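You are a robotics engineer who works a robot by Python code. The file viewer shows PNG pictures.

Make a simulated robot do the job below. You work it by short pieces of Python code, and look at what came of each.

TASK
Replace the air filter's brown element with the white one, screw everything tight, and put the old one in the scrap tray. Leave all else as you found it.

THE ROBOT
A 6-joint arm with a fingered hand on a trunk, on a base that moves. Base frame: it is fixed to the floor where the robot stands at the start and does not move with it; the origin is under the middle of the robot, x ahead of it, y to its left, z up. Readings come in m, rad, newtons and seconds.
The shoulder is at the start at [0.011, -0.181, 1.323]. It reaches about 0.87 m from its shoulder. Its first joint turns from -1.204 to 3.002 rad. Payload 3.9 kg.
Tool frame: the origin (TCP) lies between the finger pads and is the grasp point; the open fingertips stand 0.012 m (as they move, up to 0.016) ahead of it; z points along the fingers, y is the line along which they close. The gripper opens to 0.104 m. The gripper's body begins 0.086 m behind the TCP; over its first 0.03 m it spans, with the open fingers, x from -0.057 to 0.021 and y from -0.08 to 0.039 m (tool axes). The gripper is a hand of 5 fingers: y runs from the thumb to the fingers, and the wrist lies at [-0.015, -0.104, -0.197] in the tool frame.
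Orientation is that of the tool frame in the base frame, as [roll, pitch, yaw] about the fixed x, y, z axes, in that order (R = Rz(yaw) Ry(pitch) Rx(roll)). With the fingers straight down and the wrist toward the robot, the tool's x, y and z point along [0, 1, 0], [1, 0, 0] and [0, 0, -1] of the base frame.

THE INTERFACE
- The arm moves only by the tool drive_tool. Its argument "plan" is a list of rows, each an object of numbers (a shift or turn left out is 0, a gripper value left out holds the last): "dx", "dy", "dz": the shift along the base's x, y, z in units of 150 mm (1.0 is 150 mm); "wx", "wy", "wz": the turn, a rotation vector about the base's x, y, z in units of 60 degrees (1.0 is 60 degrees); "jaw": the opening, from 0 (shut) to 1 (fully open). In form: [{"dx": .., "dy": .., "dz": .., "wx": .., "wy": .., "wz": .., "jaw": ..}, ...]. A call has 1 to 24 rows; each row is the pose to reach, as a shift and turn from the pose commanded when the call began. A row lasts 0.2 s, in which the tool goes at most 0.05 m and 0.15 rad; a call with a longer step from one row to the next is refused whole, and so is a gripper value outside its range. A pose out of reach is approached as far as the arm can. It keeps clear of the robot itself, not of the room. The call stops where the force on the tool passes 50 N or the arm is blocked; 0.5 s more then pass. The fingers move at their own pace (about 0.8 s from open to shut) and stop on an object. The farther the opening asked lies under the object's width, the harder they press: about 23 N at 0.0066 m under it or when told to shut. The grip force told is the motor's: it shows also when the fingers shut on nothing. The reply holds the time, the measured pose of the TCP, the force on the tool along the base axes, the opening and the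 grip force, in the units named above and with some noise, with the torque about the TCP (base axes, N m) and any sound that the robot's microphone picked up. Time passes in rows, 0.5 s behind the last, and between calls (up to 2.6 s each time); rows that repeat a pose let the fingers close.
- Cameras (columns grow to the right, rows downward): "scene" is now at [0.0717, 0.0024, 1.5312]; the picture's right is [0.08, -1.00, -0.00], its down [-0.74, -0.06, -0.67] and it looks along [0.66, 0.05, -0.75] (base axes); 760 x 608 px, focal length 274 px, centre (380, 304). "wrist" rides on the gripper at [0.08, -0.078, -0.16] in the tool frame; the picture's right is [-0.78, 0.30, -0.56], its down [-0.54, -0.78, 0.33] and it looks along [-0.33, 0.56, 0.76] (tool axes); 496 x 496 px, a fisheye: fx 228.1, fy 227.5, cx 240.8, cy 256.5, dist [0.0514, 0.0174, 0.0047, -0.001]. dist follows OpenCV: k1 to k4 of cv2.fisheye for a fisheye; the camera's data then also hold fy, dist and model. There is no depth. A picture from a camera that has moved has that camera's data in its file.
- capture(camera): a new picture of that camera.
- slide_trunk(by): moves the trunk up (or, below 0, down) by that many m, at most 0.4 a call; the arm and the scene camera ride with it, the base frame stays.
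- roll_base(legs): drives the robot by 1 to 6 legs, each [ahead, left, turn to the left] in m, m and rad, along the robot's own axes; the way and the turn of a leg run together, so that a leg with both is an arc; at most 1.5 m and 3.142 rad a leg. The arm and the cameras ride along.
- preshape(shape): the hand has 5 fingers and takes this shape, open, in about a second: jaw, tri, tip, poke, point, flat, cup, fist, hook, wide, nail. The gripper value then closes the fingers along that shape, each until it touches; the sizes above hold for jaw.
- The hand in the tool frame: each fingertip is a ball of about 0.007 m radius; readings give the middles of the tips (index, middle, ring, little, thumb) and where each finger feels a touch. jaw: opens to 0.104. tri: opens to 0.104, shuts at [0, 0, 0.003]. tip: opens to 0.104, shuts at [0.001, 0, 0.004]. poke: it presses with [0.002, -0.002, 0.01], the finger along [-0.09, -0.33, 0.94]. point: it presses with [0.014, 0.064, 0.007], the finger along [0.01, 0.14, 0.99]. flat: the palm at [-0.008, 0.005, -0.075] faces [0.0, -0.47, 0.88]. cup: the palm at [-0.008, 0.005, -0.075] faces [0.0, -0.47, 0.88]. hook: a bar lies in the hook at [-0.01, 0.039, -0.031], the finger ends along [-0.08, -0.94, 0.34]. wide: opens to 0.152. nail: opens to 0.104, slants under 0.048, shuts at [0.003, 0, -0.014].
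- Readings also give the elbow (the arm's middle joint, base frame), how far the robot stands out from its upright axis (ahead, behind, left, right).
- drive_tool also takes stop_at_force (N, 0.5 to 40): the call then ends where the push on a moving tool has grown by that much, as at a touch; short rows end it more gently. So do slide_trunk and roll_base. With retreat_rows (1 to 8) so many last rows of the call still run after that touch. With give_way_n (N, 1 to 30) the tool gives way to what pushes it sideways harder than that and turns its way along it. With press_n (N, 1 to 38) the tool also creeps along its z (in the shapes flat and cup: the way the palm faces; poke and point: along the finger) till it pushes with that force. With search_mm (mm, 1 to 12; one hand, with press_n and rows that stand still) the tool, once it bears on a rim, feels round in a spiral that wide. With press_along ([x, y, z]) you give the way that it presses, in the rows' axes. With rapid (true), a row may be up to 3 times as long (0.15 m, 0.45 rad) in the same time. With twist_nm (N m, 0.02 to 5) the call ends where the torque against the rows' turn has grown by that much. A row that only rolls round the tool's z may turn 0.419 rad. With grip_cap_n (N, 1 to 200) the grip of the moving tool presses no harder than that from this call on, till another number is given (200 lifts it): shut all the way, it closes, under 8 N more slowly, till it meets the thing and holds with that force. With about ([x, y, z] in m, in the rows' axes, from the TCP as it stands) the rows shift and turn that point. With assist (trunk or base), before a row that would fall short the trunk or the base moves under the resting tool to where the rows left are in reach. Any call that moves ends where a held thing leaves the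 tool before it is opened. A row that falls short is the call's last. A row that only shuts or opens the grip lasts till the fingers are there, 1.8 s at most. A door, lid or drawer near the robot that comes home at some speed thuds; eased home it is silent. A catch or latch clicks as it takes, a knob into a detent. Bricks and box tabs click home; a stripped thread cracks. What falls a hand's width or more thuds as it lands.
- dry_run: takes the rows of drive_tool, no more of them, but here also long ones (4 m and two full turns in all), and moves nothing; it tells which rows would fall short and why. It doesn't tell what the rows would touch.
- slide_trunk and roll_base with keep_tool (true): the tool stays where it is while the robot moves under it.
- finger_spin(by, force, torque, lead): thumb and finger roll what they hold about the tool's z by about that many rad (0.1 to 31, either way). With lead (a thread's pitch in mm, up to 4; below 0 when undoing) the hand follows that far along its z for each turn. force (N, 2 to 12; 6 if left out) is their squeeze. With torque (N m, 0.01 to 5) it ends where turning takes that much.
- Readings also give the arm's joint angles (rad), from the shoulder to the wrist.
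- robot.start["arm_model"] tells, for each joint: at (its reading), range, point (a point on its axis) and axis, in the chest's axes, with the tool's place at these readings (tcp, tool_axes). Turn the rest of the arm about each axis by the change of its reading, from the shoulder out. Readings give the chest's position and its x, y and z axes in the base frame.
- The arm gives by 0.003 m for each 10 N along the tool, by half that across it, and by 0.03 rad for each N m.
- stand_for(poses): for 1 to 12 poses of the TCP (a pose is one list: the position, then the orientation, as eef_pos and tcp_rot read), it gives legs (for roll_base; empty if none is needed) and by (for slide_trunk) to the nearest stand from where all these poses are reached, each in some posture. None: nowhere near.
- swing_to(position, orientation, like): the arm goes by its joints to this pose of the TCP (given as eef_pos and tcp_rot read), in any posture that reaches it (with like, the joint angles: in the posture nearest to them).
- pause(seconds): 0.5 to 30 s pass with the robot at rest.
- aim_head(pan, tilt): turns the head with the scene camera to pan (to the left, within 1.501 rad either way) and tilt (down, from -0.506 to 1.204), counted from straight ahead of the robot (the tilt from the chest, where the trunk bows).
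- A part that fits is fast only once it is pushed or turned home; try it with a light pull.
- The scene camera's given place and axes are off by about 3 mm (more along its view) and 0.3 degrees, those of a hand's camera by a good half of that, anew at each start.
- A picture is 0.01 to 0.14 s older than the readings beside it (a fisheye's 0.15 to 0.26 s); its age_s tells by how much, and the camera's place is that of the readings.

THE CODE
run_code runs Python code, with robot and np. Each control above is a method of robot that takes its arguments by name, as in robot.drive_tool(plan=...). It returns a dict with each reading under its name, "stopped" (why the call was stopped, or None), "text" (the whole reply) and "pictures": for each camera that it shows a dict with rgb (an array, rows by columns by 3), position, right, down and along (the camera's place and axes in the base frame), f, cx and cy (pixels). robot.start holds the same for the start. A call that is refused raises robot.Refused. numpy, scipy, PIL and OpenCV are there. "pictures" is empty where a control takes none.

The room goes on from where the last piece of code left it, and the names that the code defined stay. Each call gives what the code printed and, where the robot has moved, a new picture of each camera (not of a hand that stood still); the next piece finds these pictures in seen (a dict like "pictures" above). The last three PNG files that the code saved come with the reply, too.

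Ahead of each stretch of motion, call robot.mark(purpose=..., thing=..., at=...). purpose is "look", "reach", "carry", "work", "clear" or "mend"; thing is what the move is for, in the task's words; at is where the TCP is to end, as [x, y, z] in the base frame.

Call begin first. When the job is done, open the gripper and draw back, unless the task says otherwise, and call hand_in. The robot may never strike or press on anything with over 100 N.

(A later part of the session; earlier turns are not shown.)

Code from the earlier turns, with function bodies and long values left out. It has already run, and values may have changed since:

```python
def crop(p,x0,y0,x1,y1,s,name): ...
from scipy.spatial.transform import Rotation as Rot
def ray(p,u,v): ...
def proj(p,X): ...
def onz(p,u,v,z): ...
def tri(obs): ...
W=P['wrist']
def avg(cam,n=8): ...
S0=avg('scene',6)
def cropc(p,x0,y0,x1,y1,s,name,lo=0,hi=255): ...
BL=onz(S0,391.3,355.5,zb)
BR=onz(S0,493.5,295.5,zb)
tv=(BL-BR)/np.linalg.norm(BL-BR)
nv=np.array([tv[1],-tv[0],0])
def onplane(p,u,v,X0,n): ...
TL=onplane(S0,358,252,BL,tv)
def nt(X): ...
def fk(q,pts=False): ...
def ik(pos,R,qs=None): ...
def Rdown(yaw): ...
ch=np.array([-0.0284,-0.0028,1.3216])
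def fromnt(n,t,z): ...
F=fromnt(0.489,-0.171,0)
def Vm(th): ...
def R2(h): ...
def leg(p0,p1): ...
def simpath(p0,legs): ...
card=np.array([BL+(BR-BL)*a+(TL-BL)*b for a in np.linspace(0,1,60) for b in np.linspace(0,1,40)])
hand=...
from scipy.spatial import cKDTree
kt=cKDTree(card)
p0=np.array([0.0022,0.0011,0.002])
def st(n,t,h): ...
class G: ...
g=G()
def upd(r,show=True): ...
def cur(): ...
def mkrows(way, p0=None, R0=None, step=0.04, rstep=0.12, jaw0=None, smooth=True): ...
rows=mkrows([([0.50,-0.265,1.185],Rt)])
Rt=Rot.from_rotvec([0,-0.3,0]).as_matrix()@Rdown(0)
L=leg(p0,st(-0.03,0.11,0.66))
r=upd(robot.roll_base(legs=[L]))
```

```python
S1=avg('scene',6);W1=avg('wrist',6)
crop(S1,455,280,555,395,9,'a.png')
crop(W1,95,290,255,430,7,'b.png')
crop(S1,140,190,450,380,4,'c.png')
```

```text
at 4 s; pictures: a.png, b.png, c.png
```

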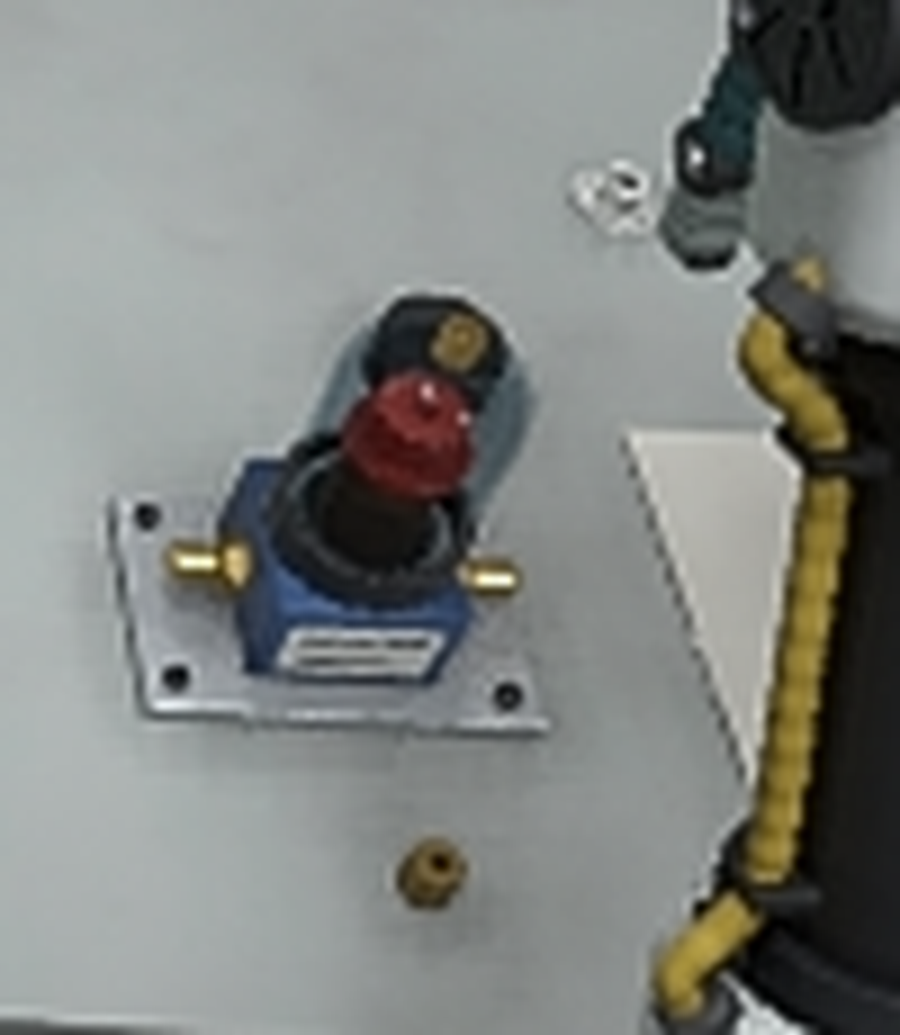

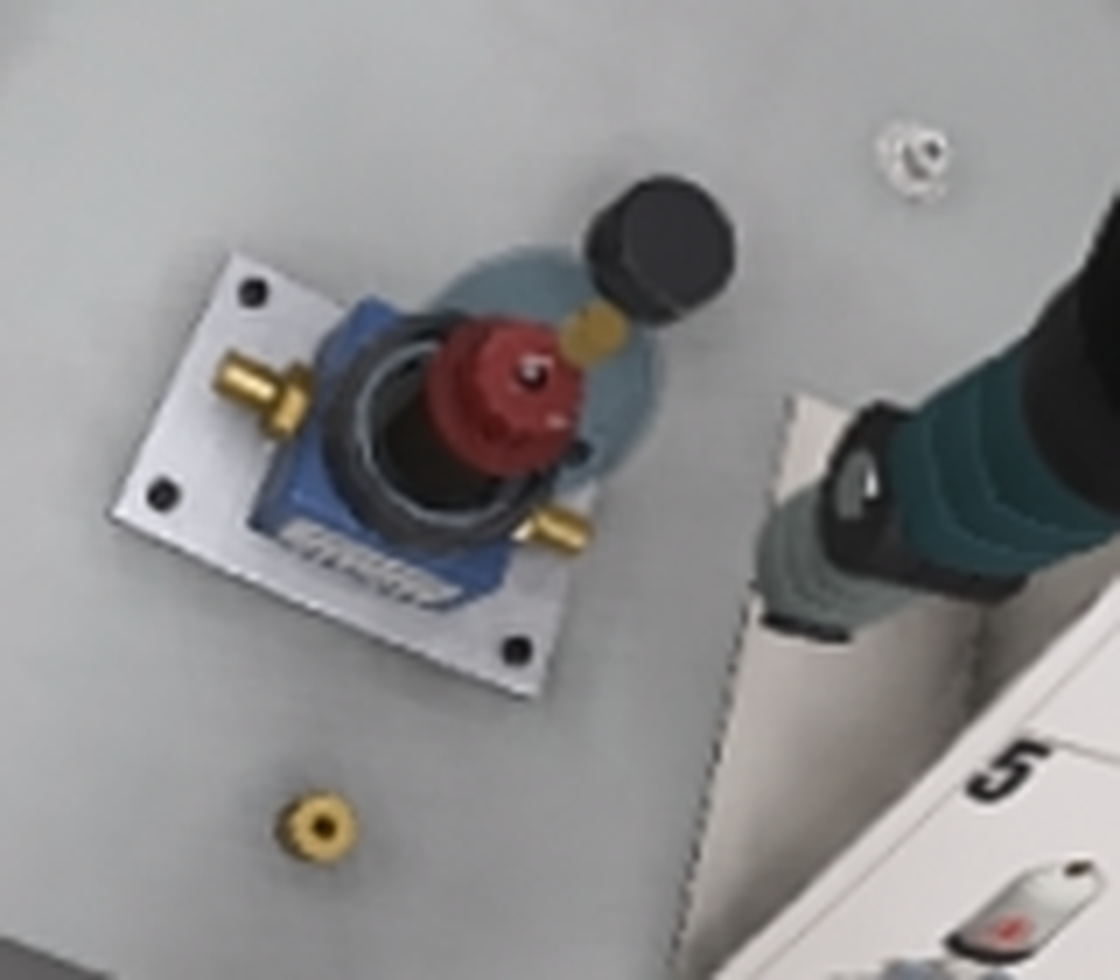

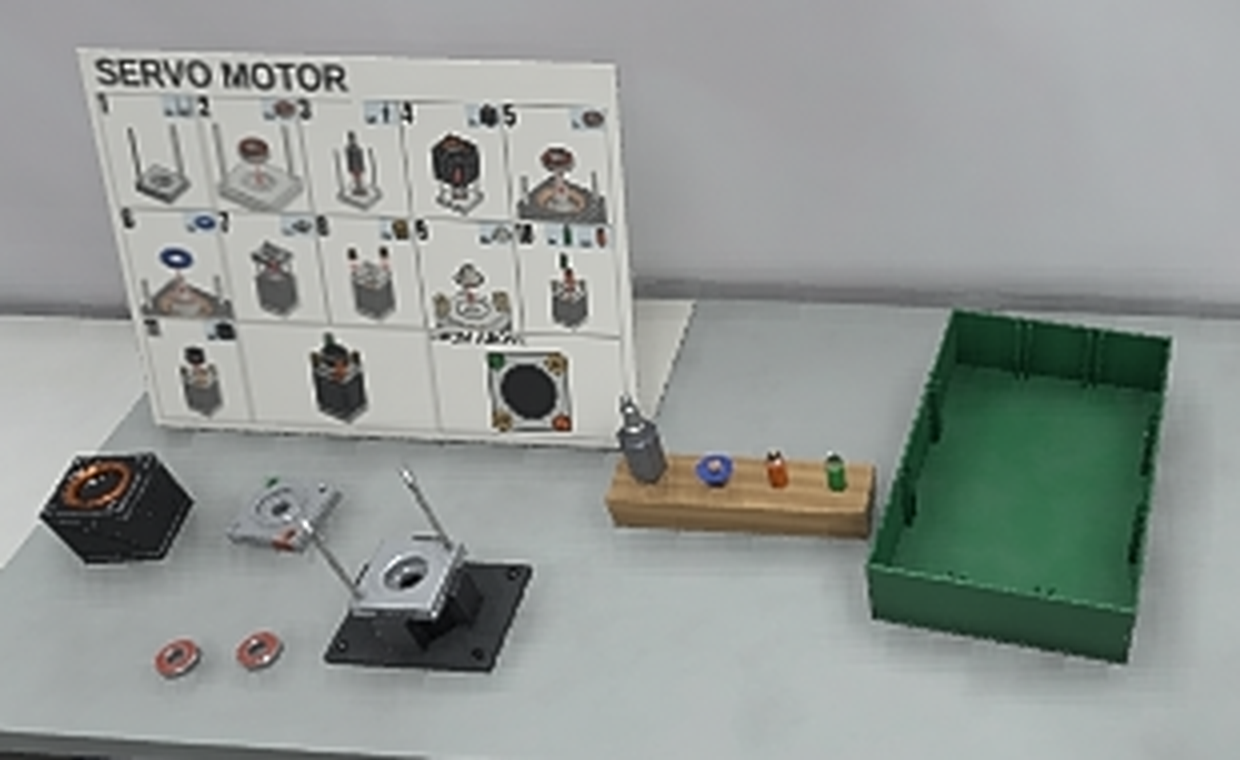

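```python
crop(W1,180,260,420,496,5,'a.png')
crop(W,230,110,400,290,6,'b.png')
crop(S0,470,185,600,320,8,'c.png')
```

```text
at 4 s; pictures: a.png, b.png, c.png
```

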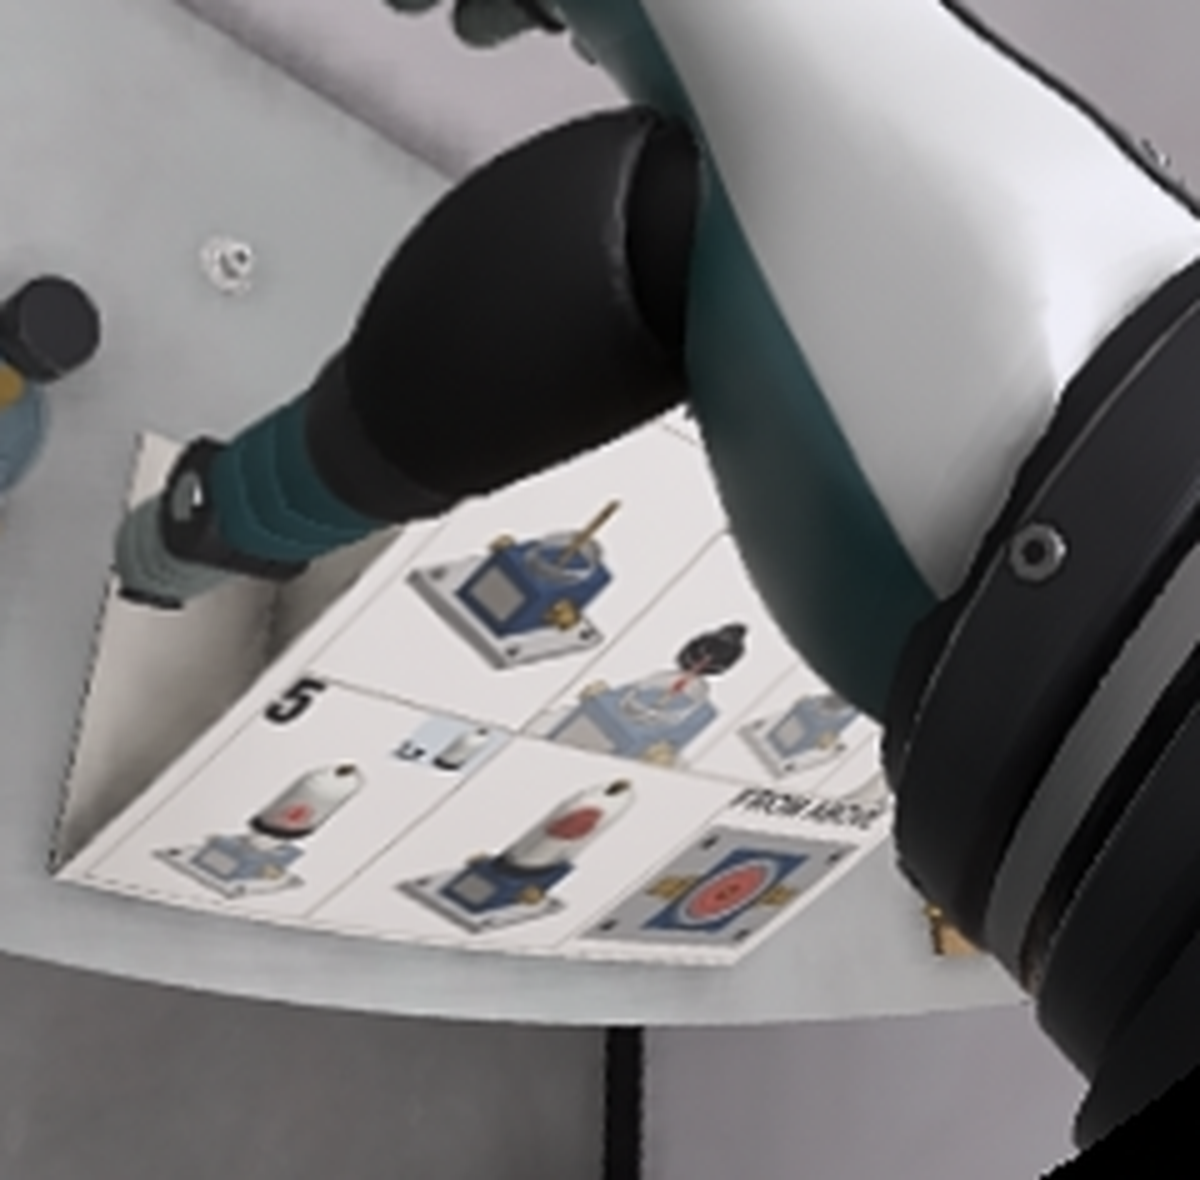

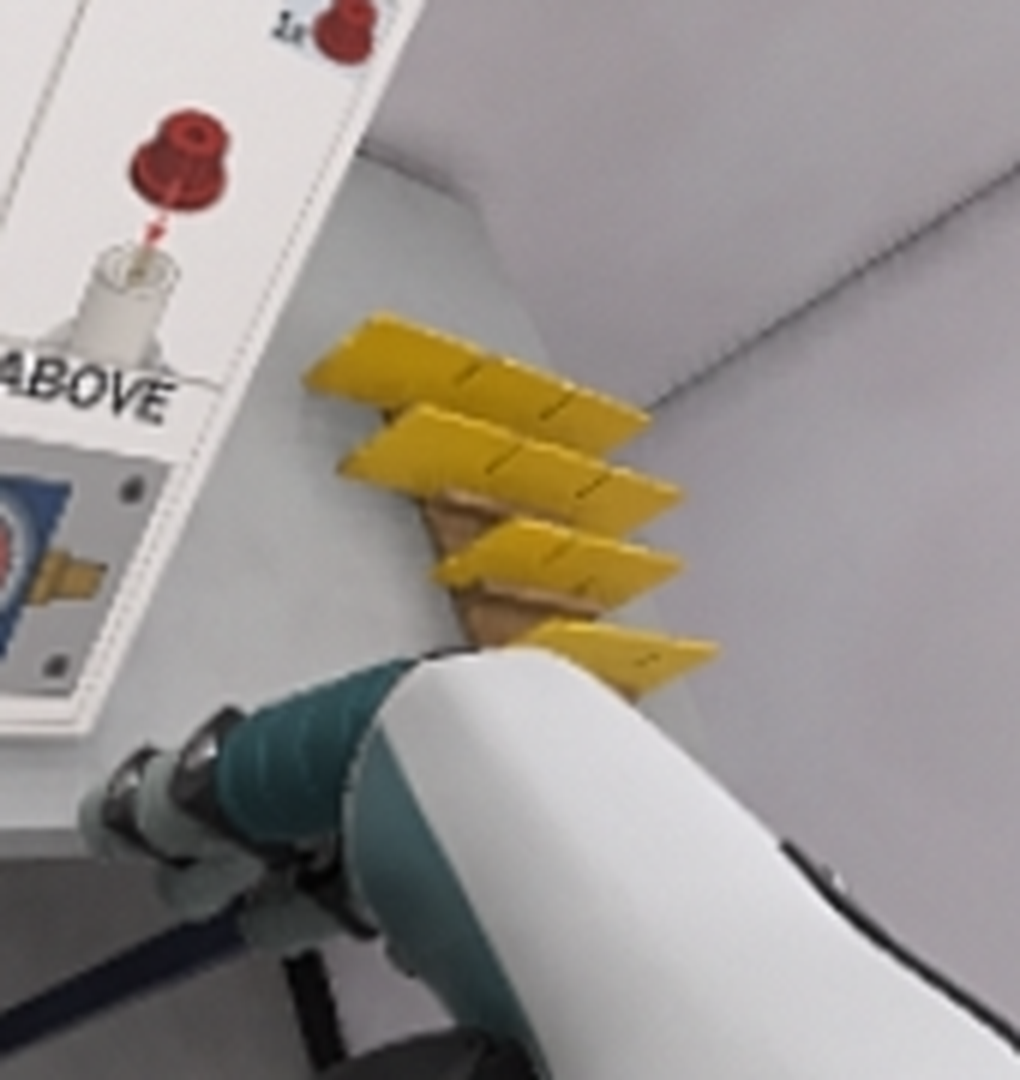

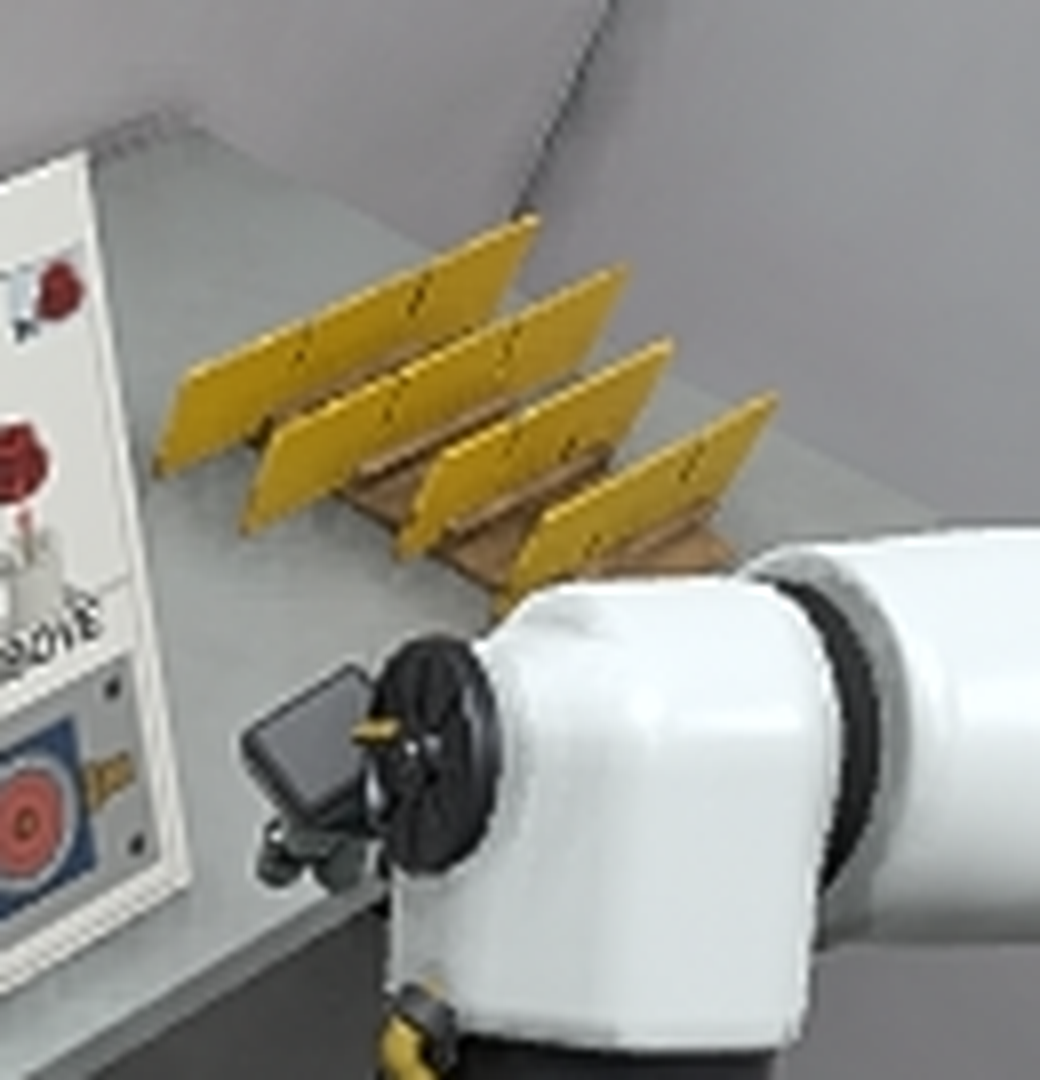

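```python
robot.mark(purpose='look',thing='white element and scrap tray',at=g.r['eef_pos'])
r=upd(robot.aim_head(pan=-1.5,tilt=0.65))
S2=avg('scene',4)
crop(S2,0,0,760,608,1.8,'a.png')
crop(W1,40,220,150,320,8,'b.png')
```

```text
{'stopped': None, 'clock': 6.1, 'eef_pos': [0.4654, 0.1598, 1.1575], 'tcp_rot': [2.845, 0.001, 2.222], 'ft_force': [-0.2, 0.8, 0.4], 'torque': [0.0, 0.0, 0.05], 'opening': 0.1036, 'grasp_force': 0.2}
at 6 s; pictures: scene, wrist, a.png, b.png
```

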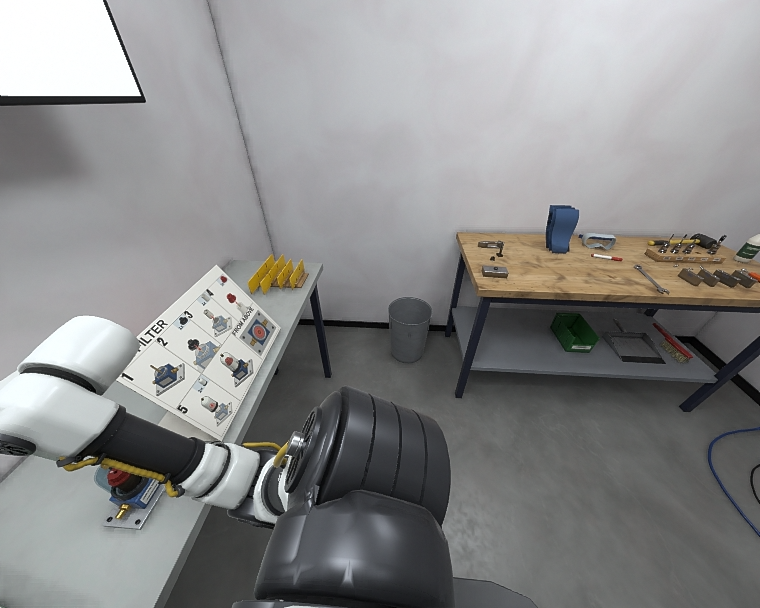

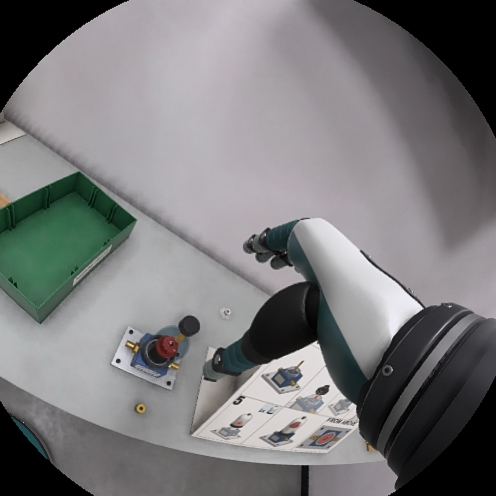

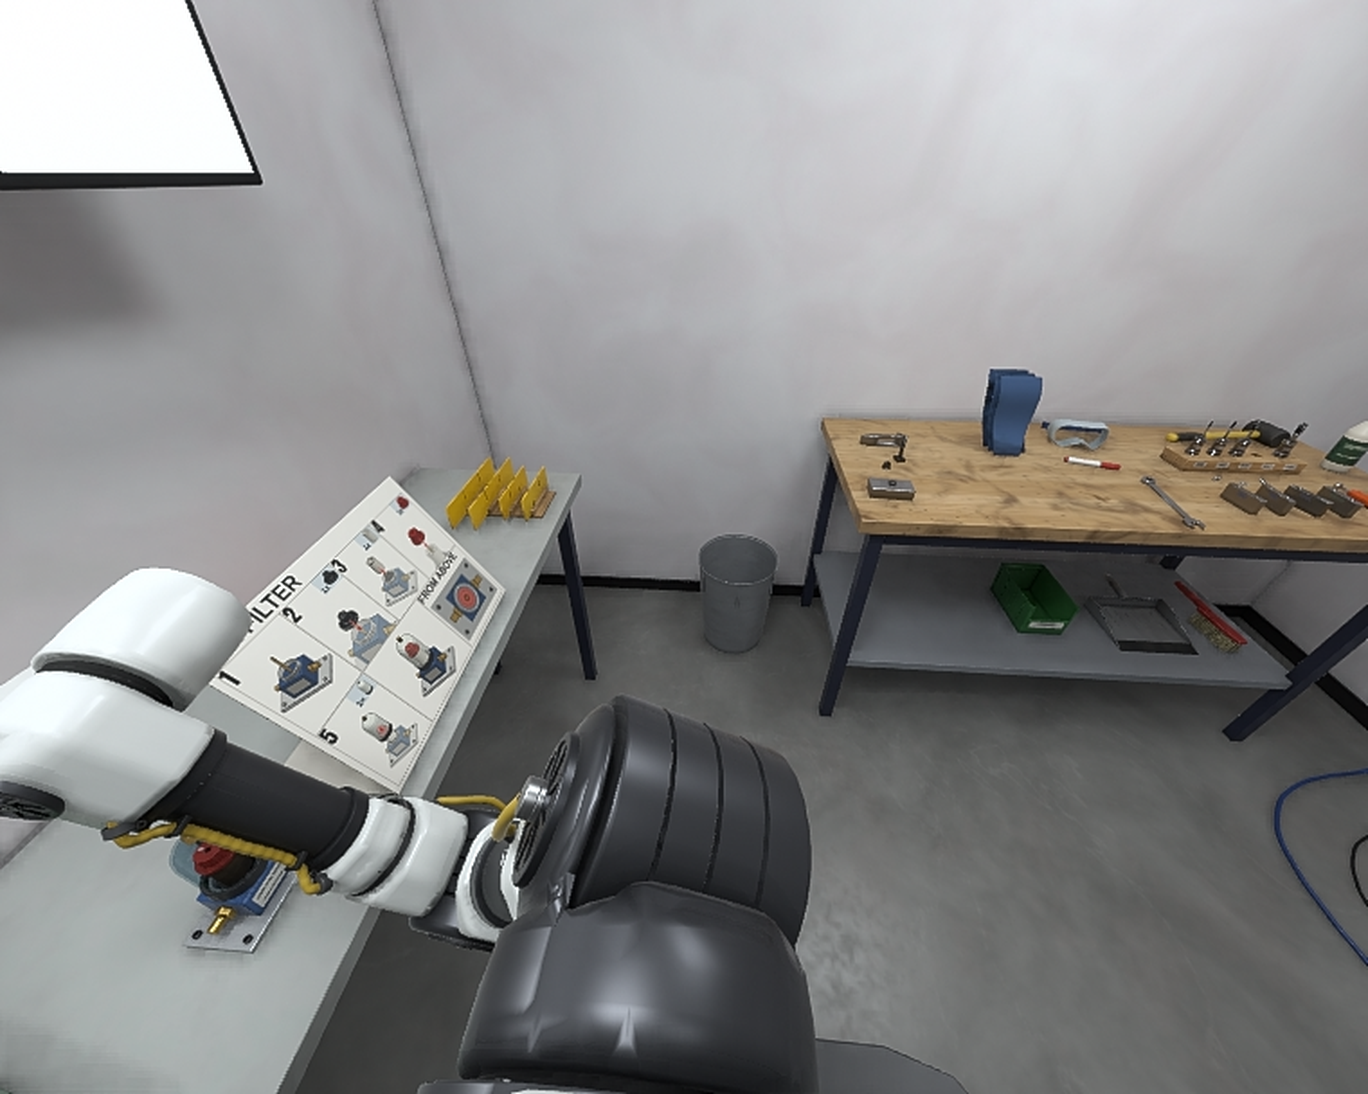

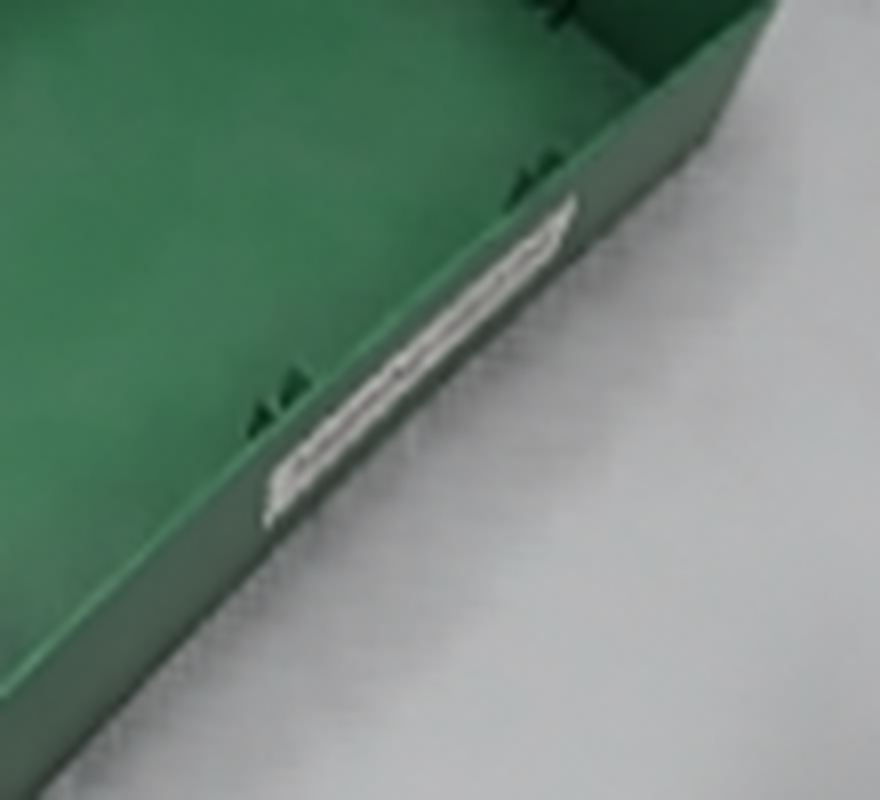

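```python
r=upd(robot.aim_head(pan=1.5,tilt=0.6))
S3=avg('scene',4)
crop(S3,0,0,760,608,1.8,'a.png')
crop(S2,450,190,760,380,4.5,'b.png')
```

```text
{'stopped': None, 'clock': 9.1, 'eef_pos': [0.4654, 0.1597, 1.1575], 'tcp_rot': [2.845, 0.002, 2.221], 'ft_force': [0.3, 0.1, -0.1], 'torque': [-0.03, -0.01, -0.04], 'opening': 0.1036, 'grasp_force': 0.0}
at 9 s; pictures: scene, wrist, a.png, b.png
```

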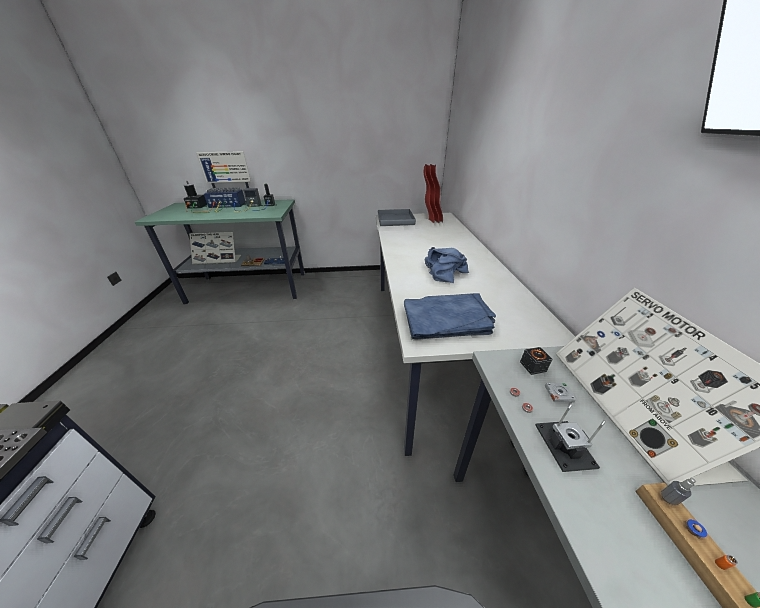

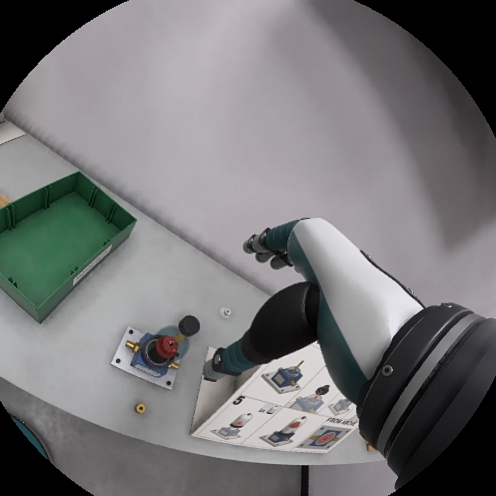

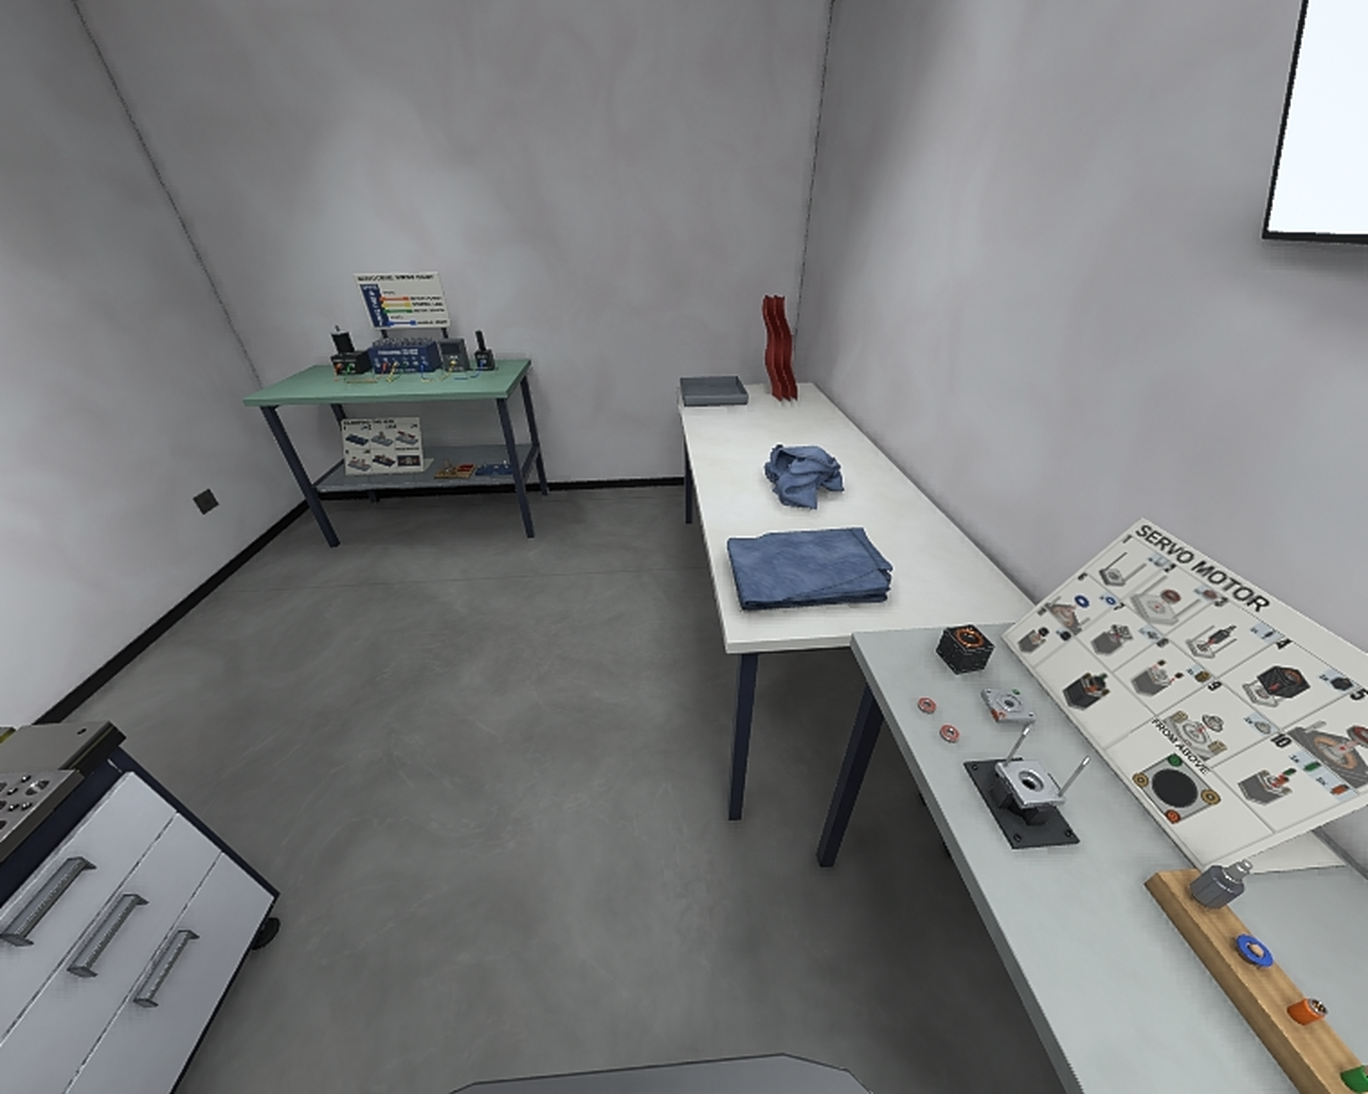

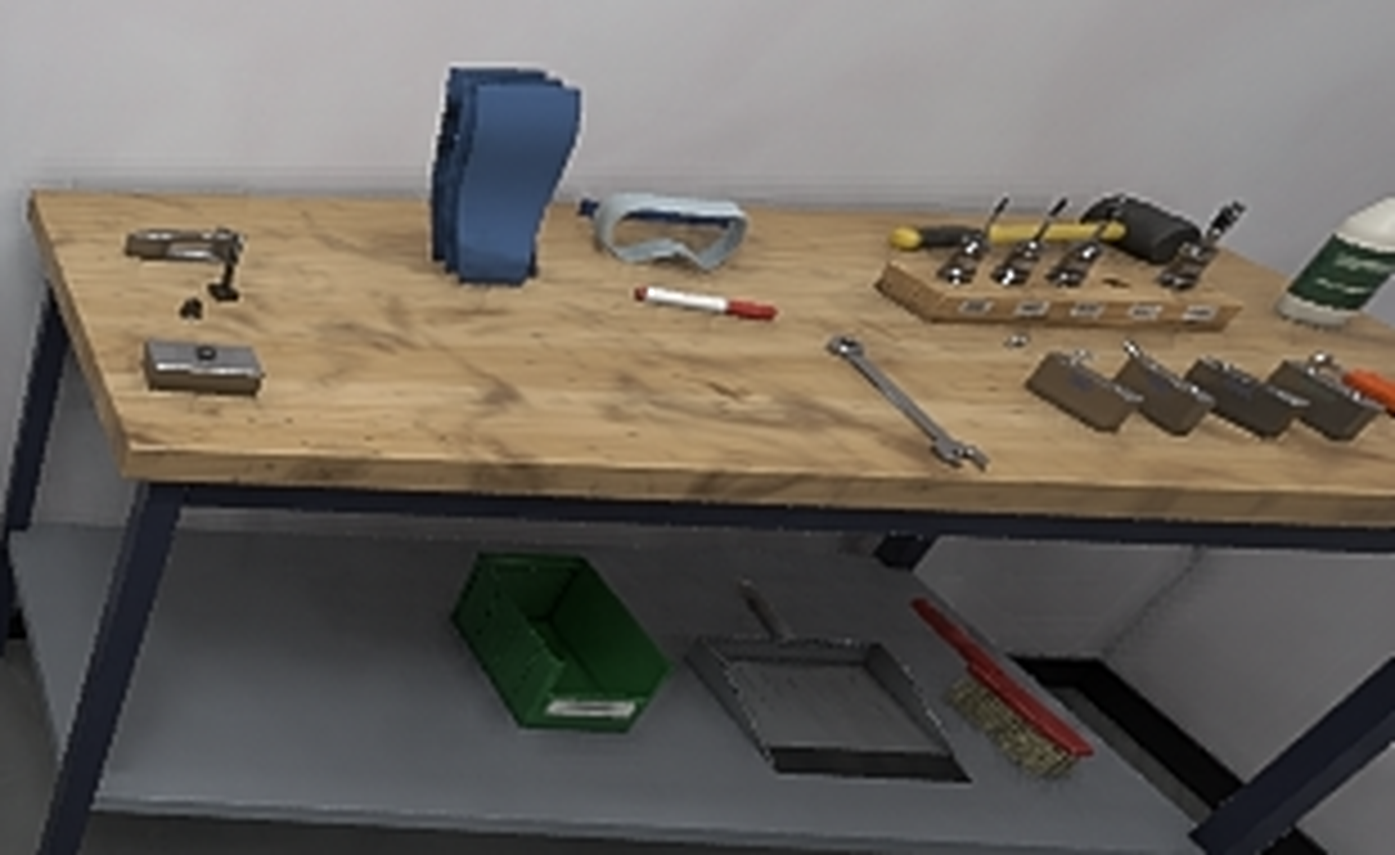

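```python
S3=avg('scene',10)
crop(S3,360,150,480,260,10,'a.png')
cropc(S3,360,190,600,380,5,'b.png',150,255)
crop(S3,130,140,310,290,7,'c.png')
```

```text
at 9 s; pictures: a.png, b.png, c.png
```

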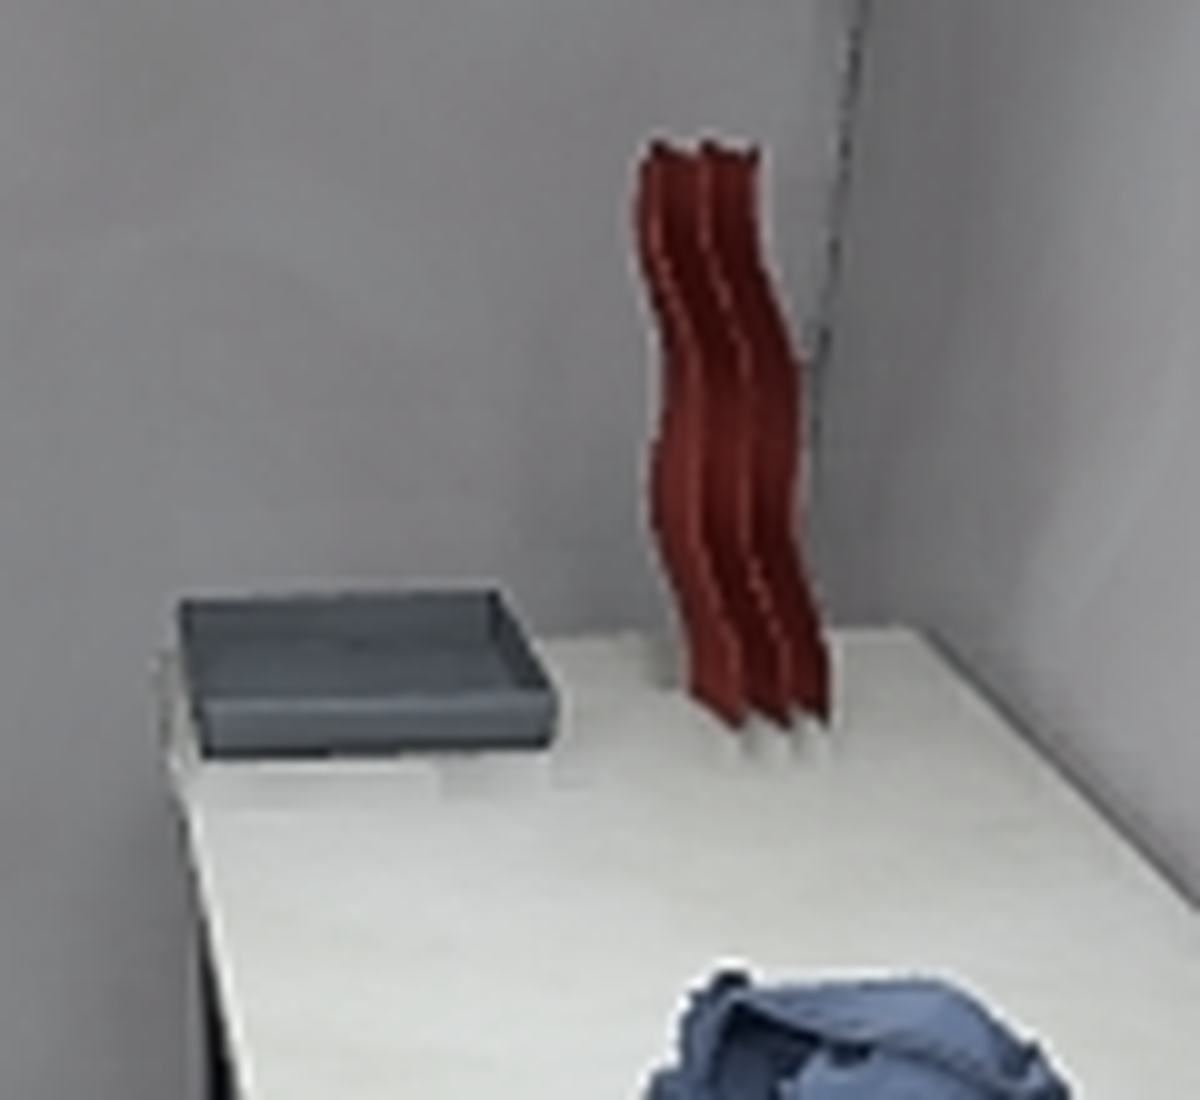

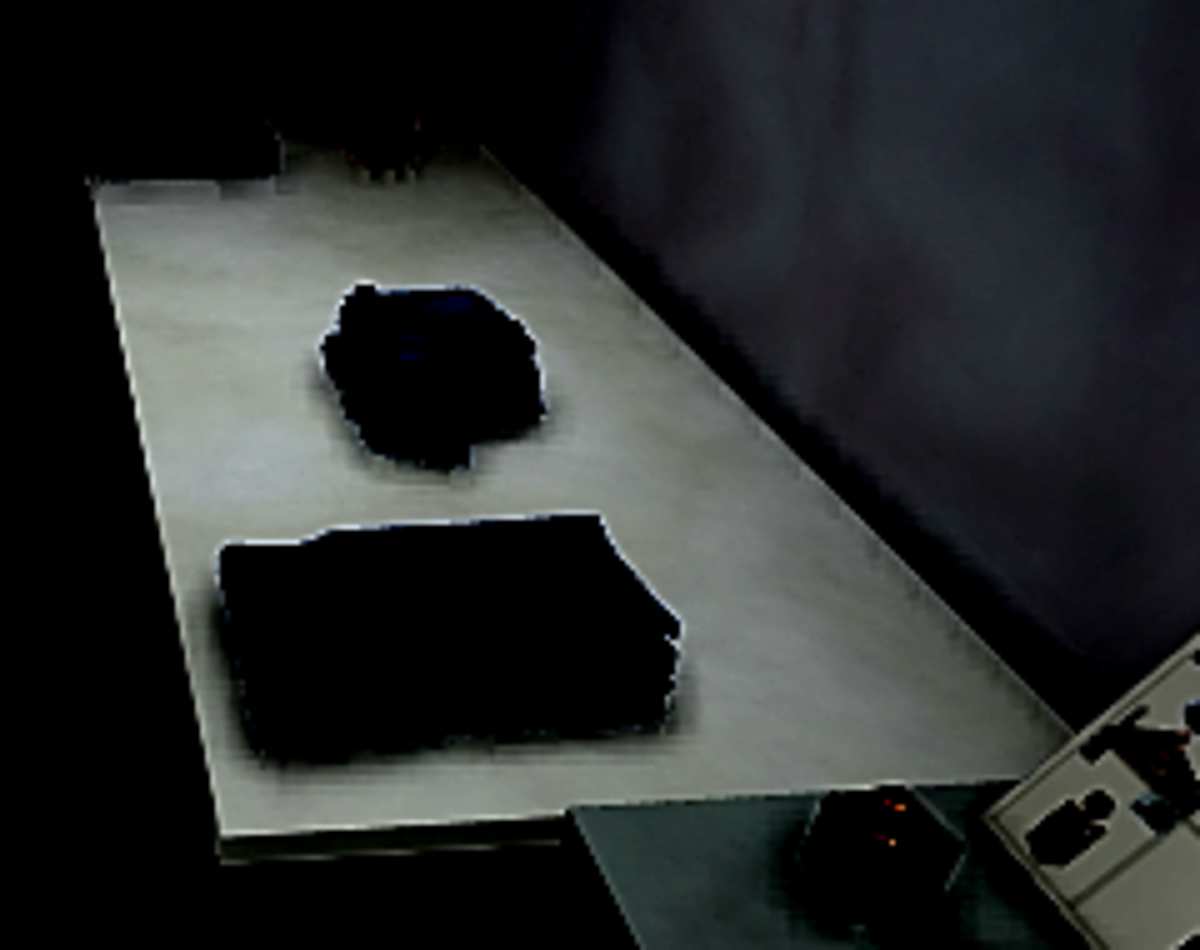

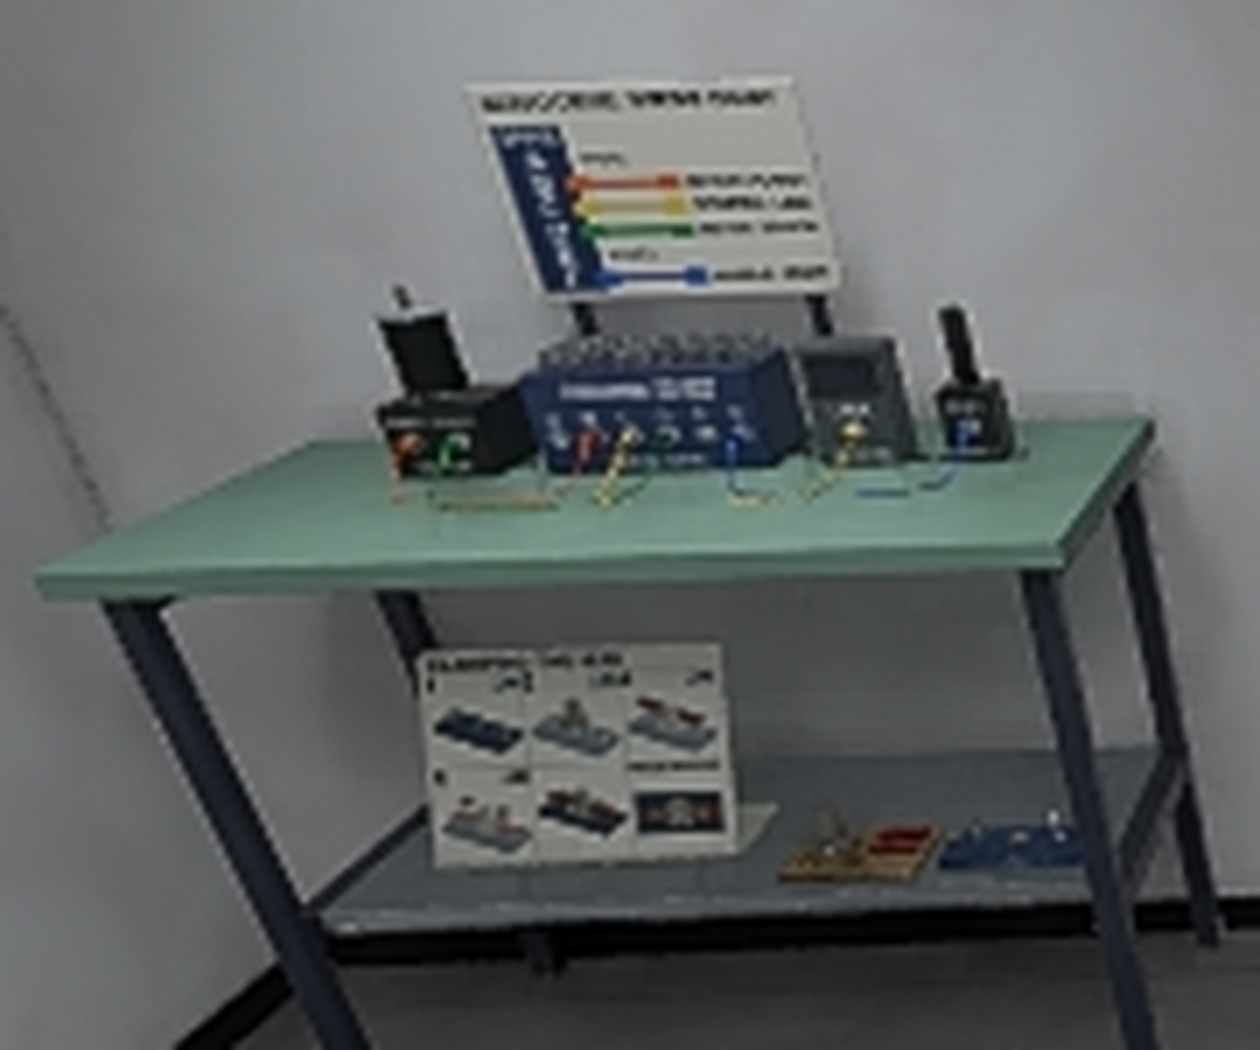

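```python
S3=avg('scene',16)
cropc(S3,405,198,455,232,24,'a.png',110,215)
crop(S3,0,380,170,608,5,'b.png')
for z in (0.72,0.76,0.8):
    print(z)
    for n,(u,v) in dict(tFL=(403.5,357),tFarL=(377,213),tFarR=(452,213),tray1=(380,225.5),tray2=(415.5,224.5),el=(426,218.5),red=(436,222),tR=(574,336)).items():
        print('  ',n,nt(onz(S3,u,v,z)))
for n,(u,v) in dict(leg1=(409,455),leg2=(459,481),leg3=(383,291),cart=(152,516),wallfar=(340,271),wallleft=(100,340),gl=(296,298),gl2=(186,303)).items():
    print(n,nt(onz(S3,u,v,0)))
for n,(u,v) in dict(leg1=(458,397),leg2=(686,410),bin=(408,360),hose=(712,460),leg3=(328,377)).items():
    print(n,nt(onz(S2,u,v,0)))
print(tri([(S3,403.5,357),(S1,46,472)]))
```

```text
0.72
   tFL [0.13  1.006 0.72 ]
   tFarL [0.1696 3.0929 0.72  ]
   tFarR [0.9488 3.0173 0.72  ]
   tray1 [0.1685 2.6917 0.72  ]
   tray2 [0.5009 2.6888 0.72  ]
   el [0.6384 2.8592 0.72  ]
   red [0.7093 2.7428 0.72  ]
   tR [0.9268 1.0707 0.72  ]
0.76
   tFL [0.1222 0.967  0.76  ]
   tFarL [0.16   2.9535 0.76  ]
   tFarR [0.9016 2.8816 0.76  ]
   tray1 [0.1589 2.5716 0.76  ]
   tray2 [0.4753 2.5688 0.76  ]
   el [0.6061 2.731  0.76  ]
   red [0.6737 2.6203 0.76  ]
   tR [0.8807 1.0286 0.76  ]
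0.8
   tFL [0.1145 0.928  0.8   ]
   tFarL [0.1503 2.8141 0.8   ]
   tFarR [0.8545 2.7458 0.8   ]
   tray1 [0.1493 2.4515 0.8   ]
   tray2 [0.4497 2.4488 0.8   ]
   el [0.5739 2.6028 0.8   ]
   red [0.6381 2.4977 0.8   ]
   tR [0.8346 0.9865 0.8   ]
leg1 [0.1859 0.9611 0.    ]
leg2 [0.4206 0.8096 0.    ]
leg3 [0.1986 2.7011 0.    ]
cart [-1.0707  0.7829  0.    ]
wallfar [-0.2824  3.2104  0.    ]
wallleft [-2.263   2.1255  0.    ]
gl [-0.7153  2.643   0.    ]
gl2 [-1.8146  2.6469  0.    ]
leg1 [-0.477  -1.0521  0.    ]
leg2 [-1.8782 -1.0516  0.    ]
bin [-0.1602 -1.3428  0.    ]
hose [-1.7747 -0.7508  0.    ]
leg3 [ 0.3941 -1.1529  0.    ]
(array([-0.5549,  0.9502,  0.626 ]), [0.005833261630055559, 0.005831967632022466])
at 9 s; pictures: a.png, b.png
```

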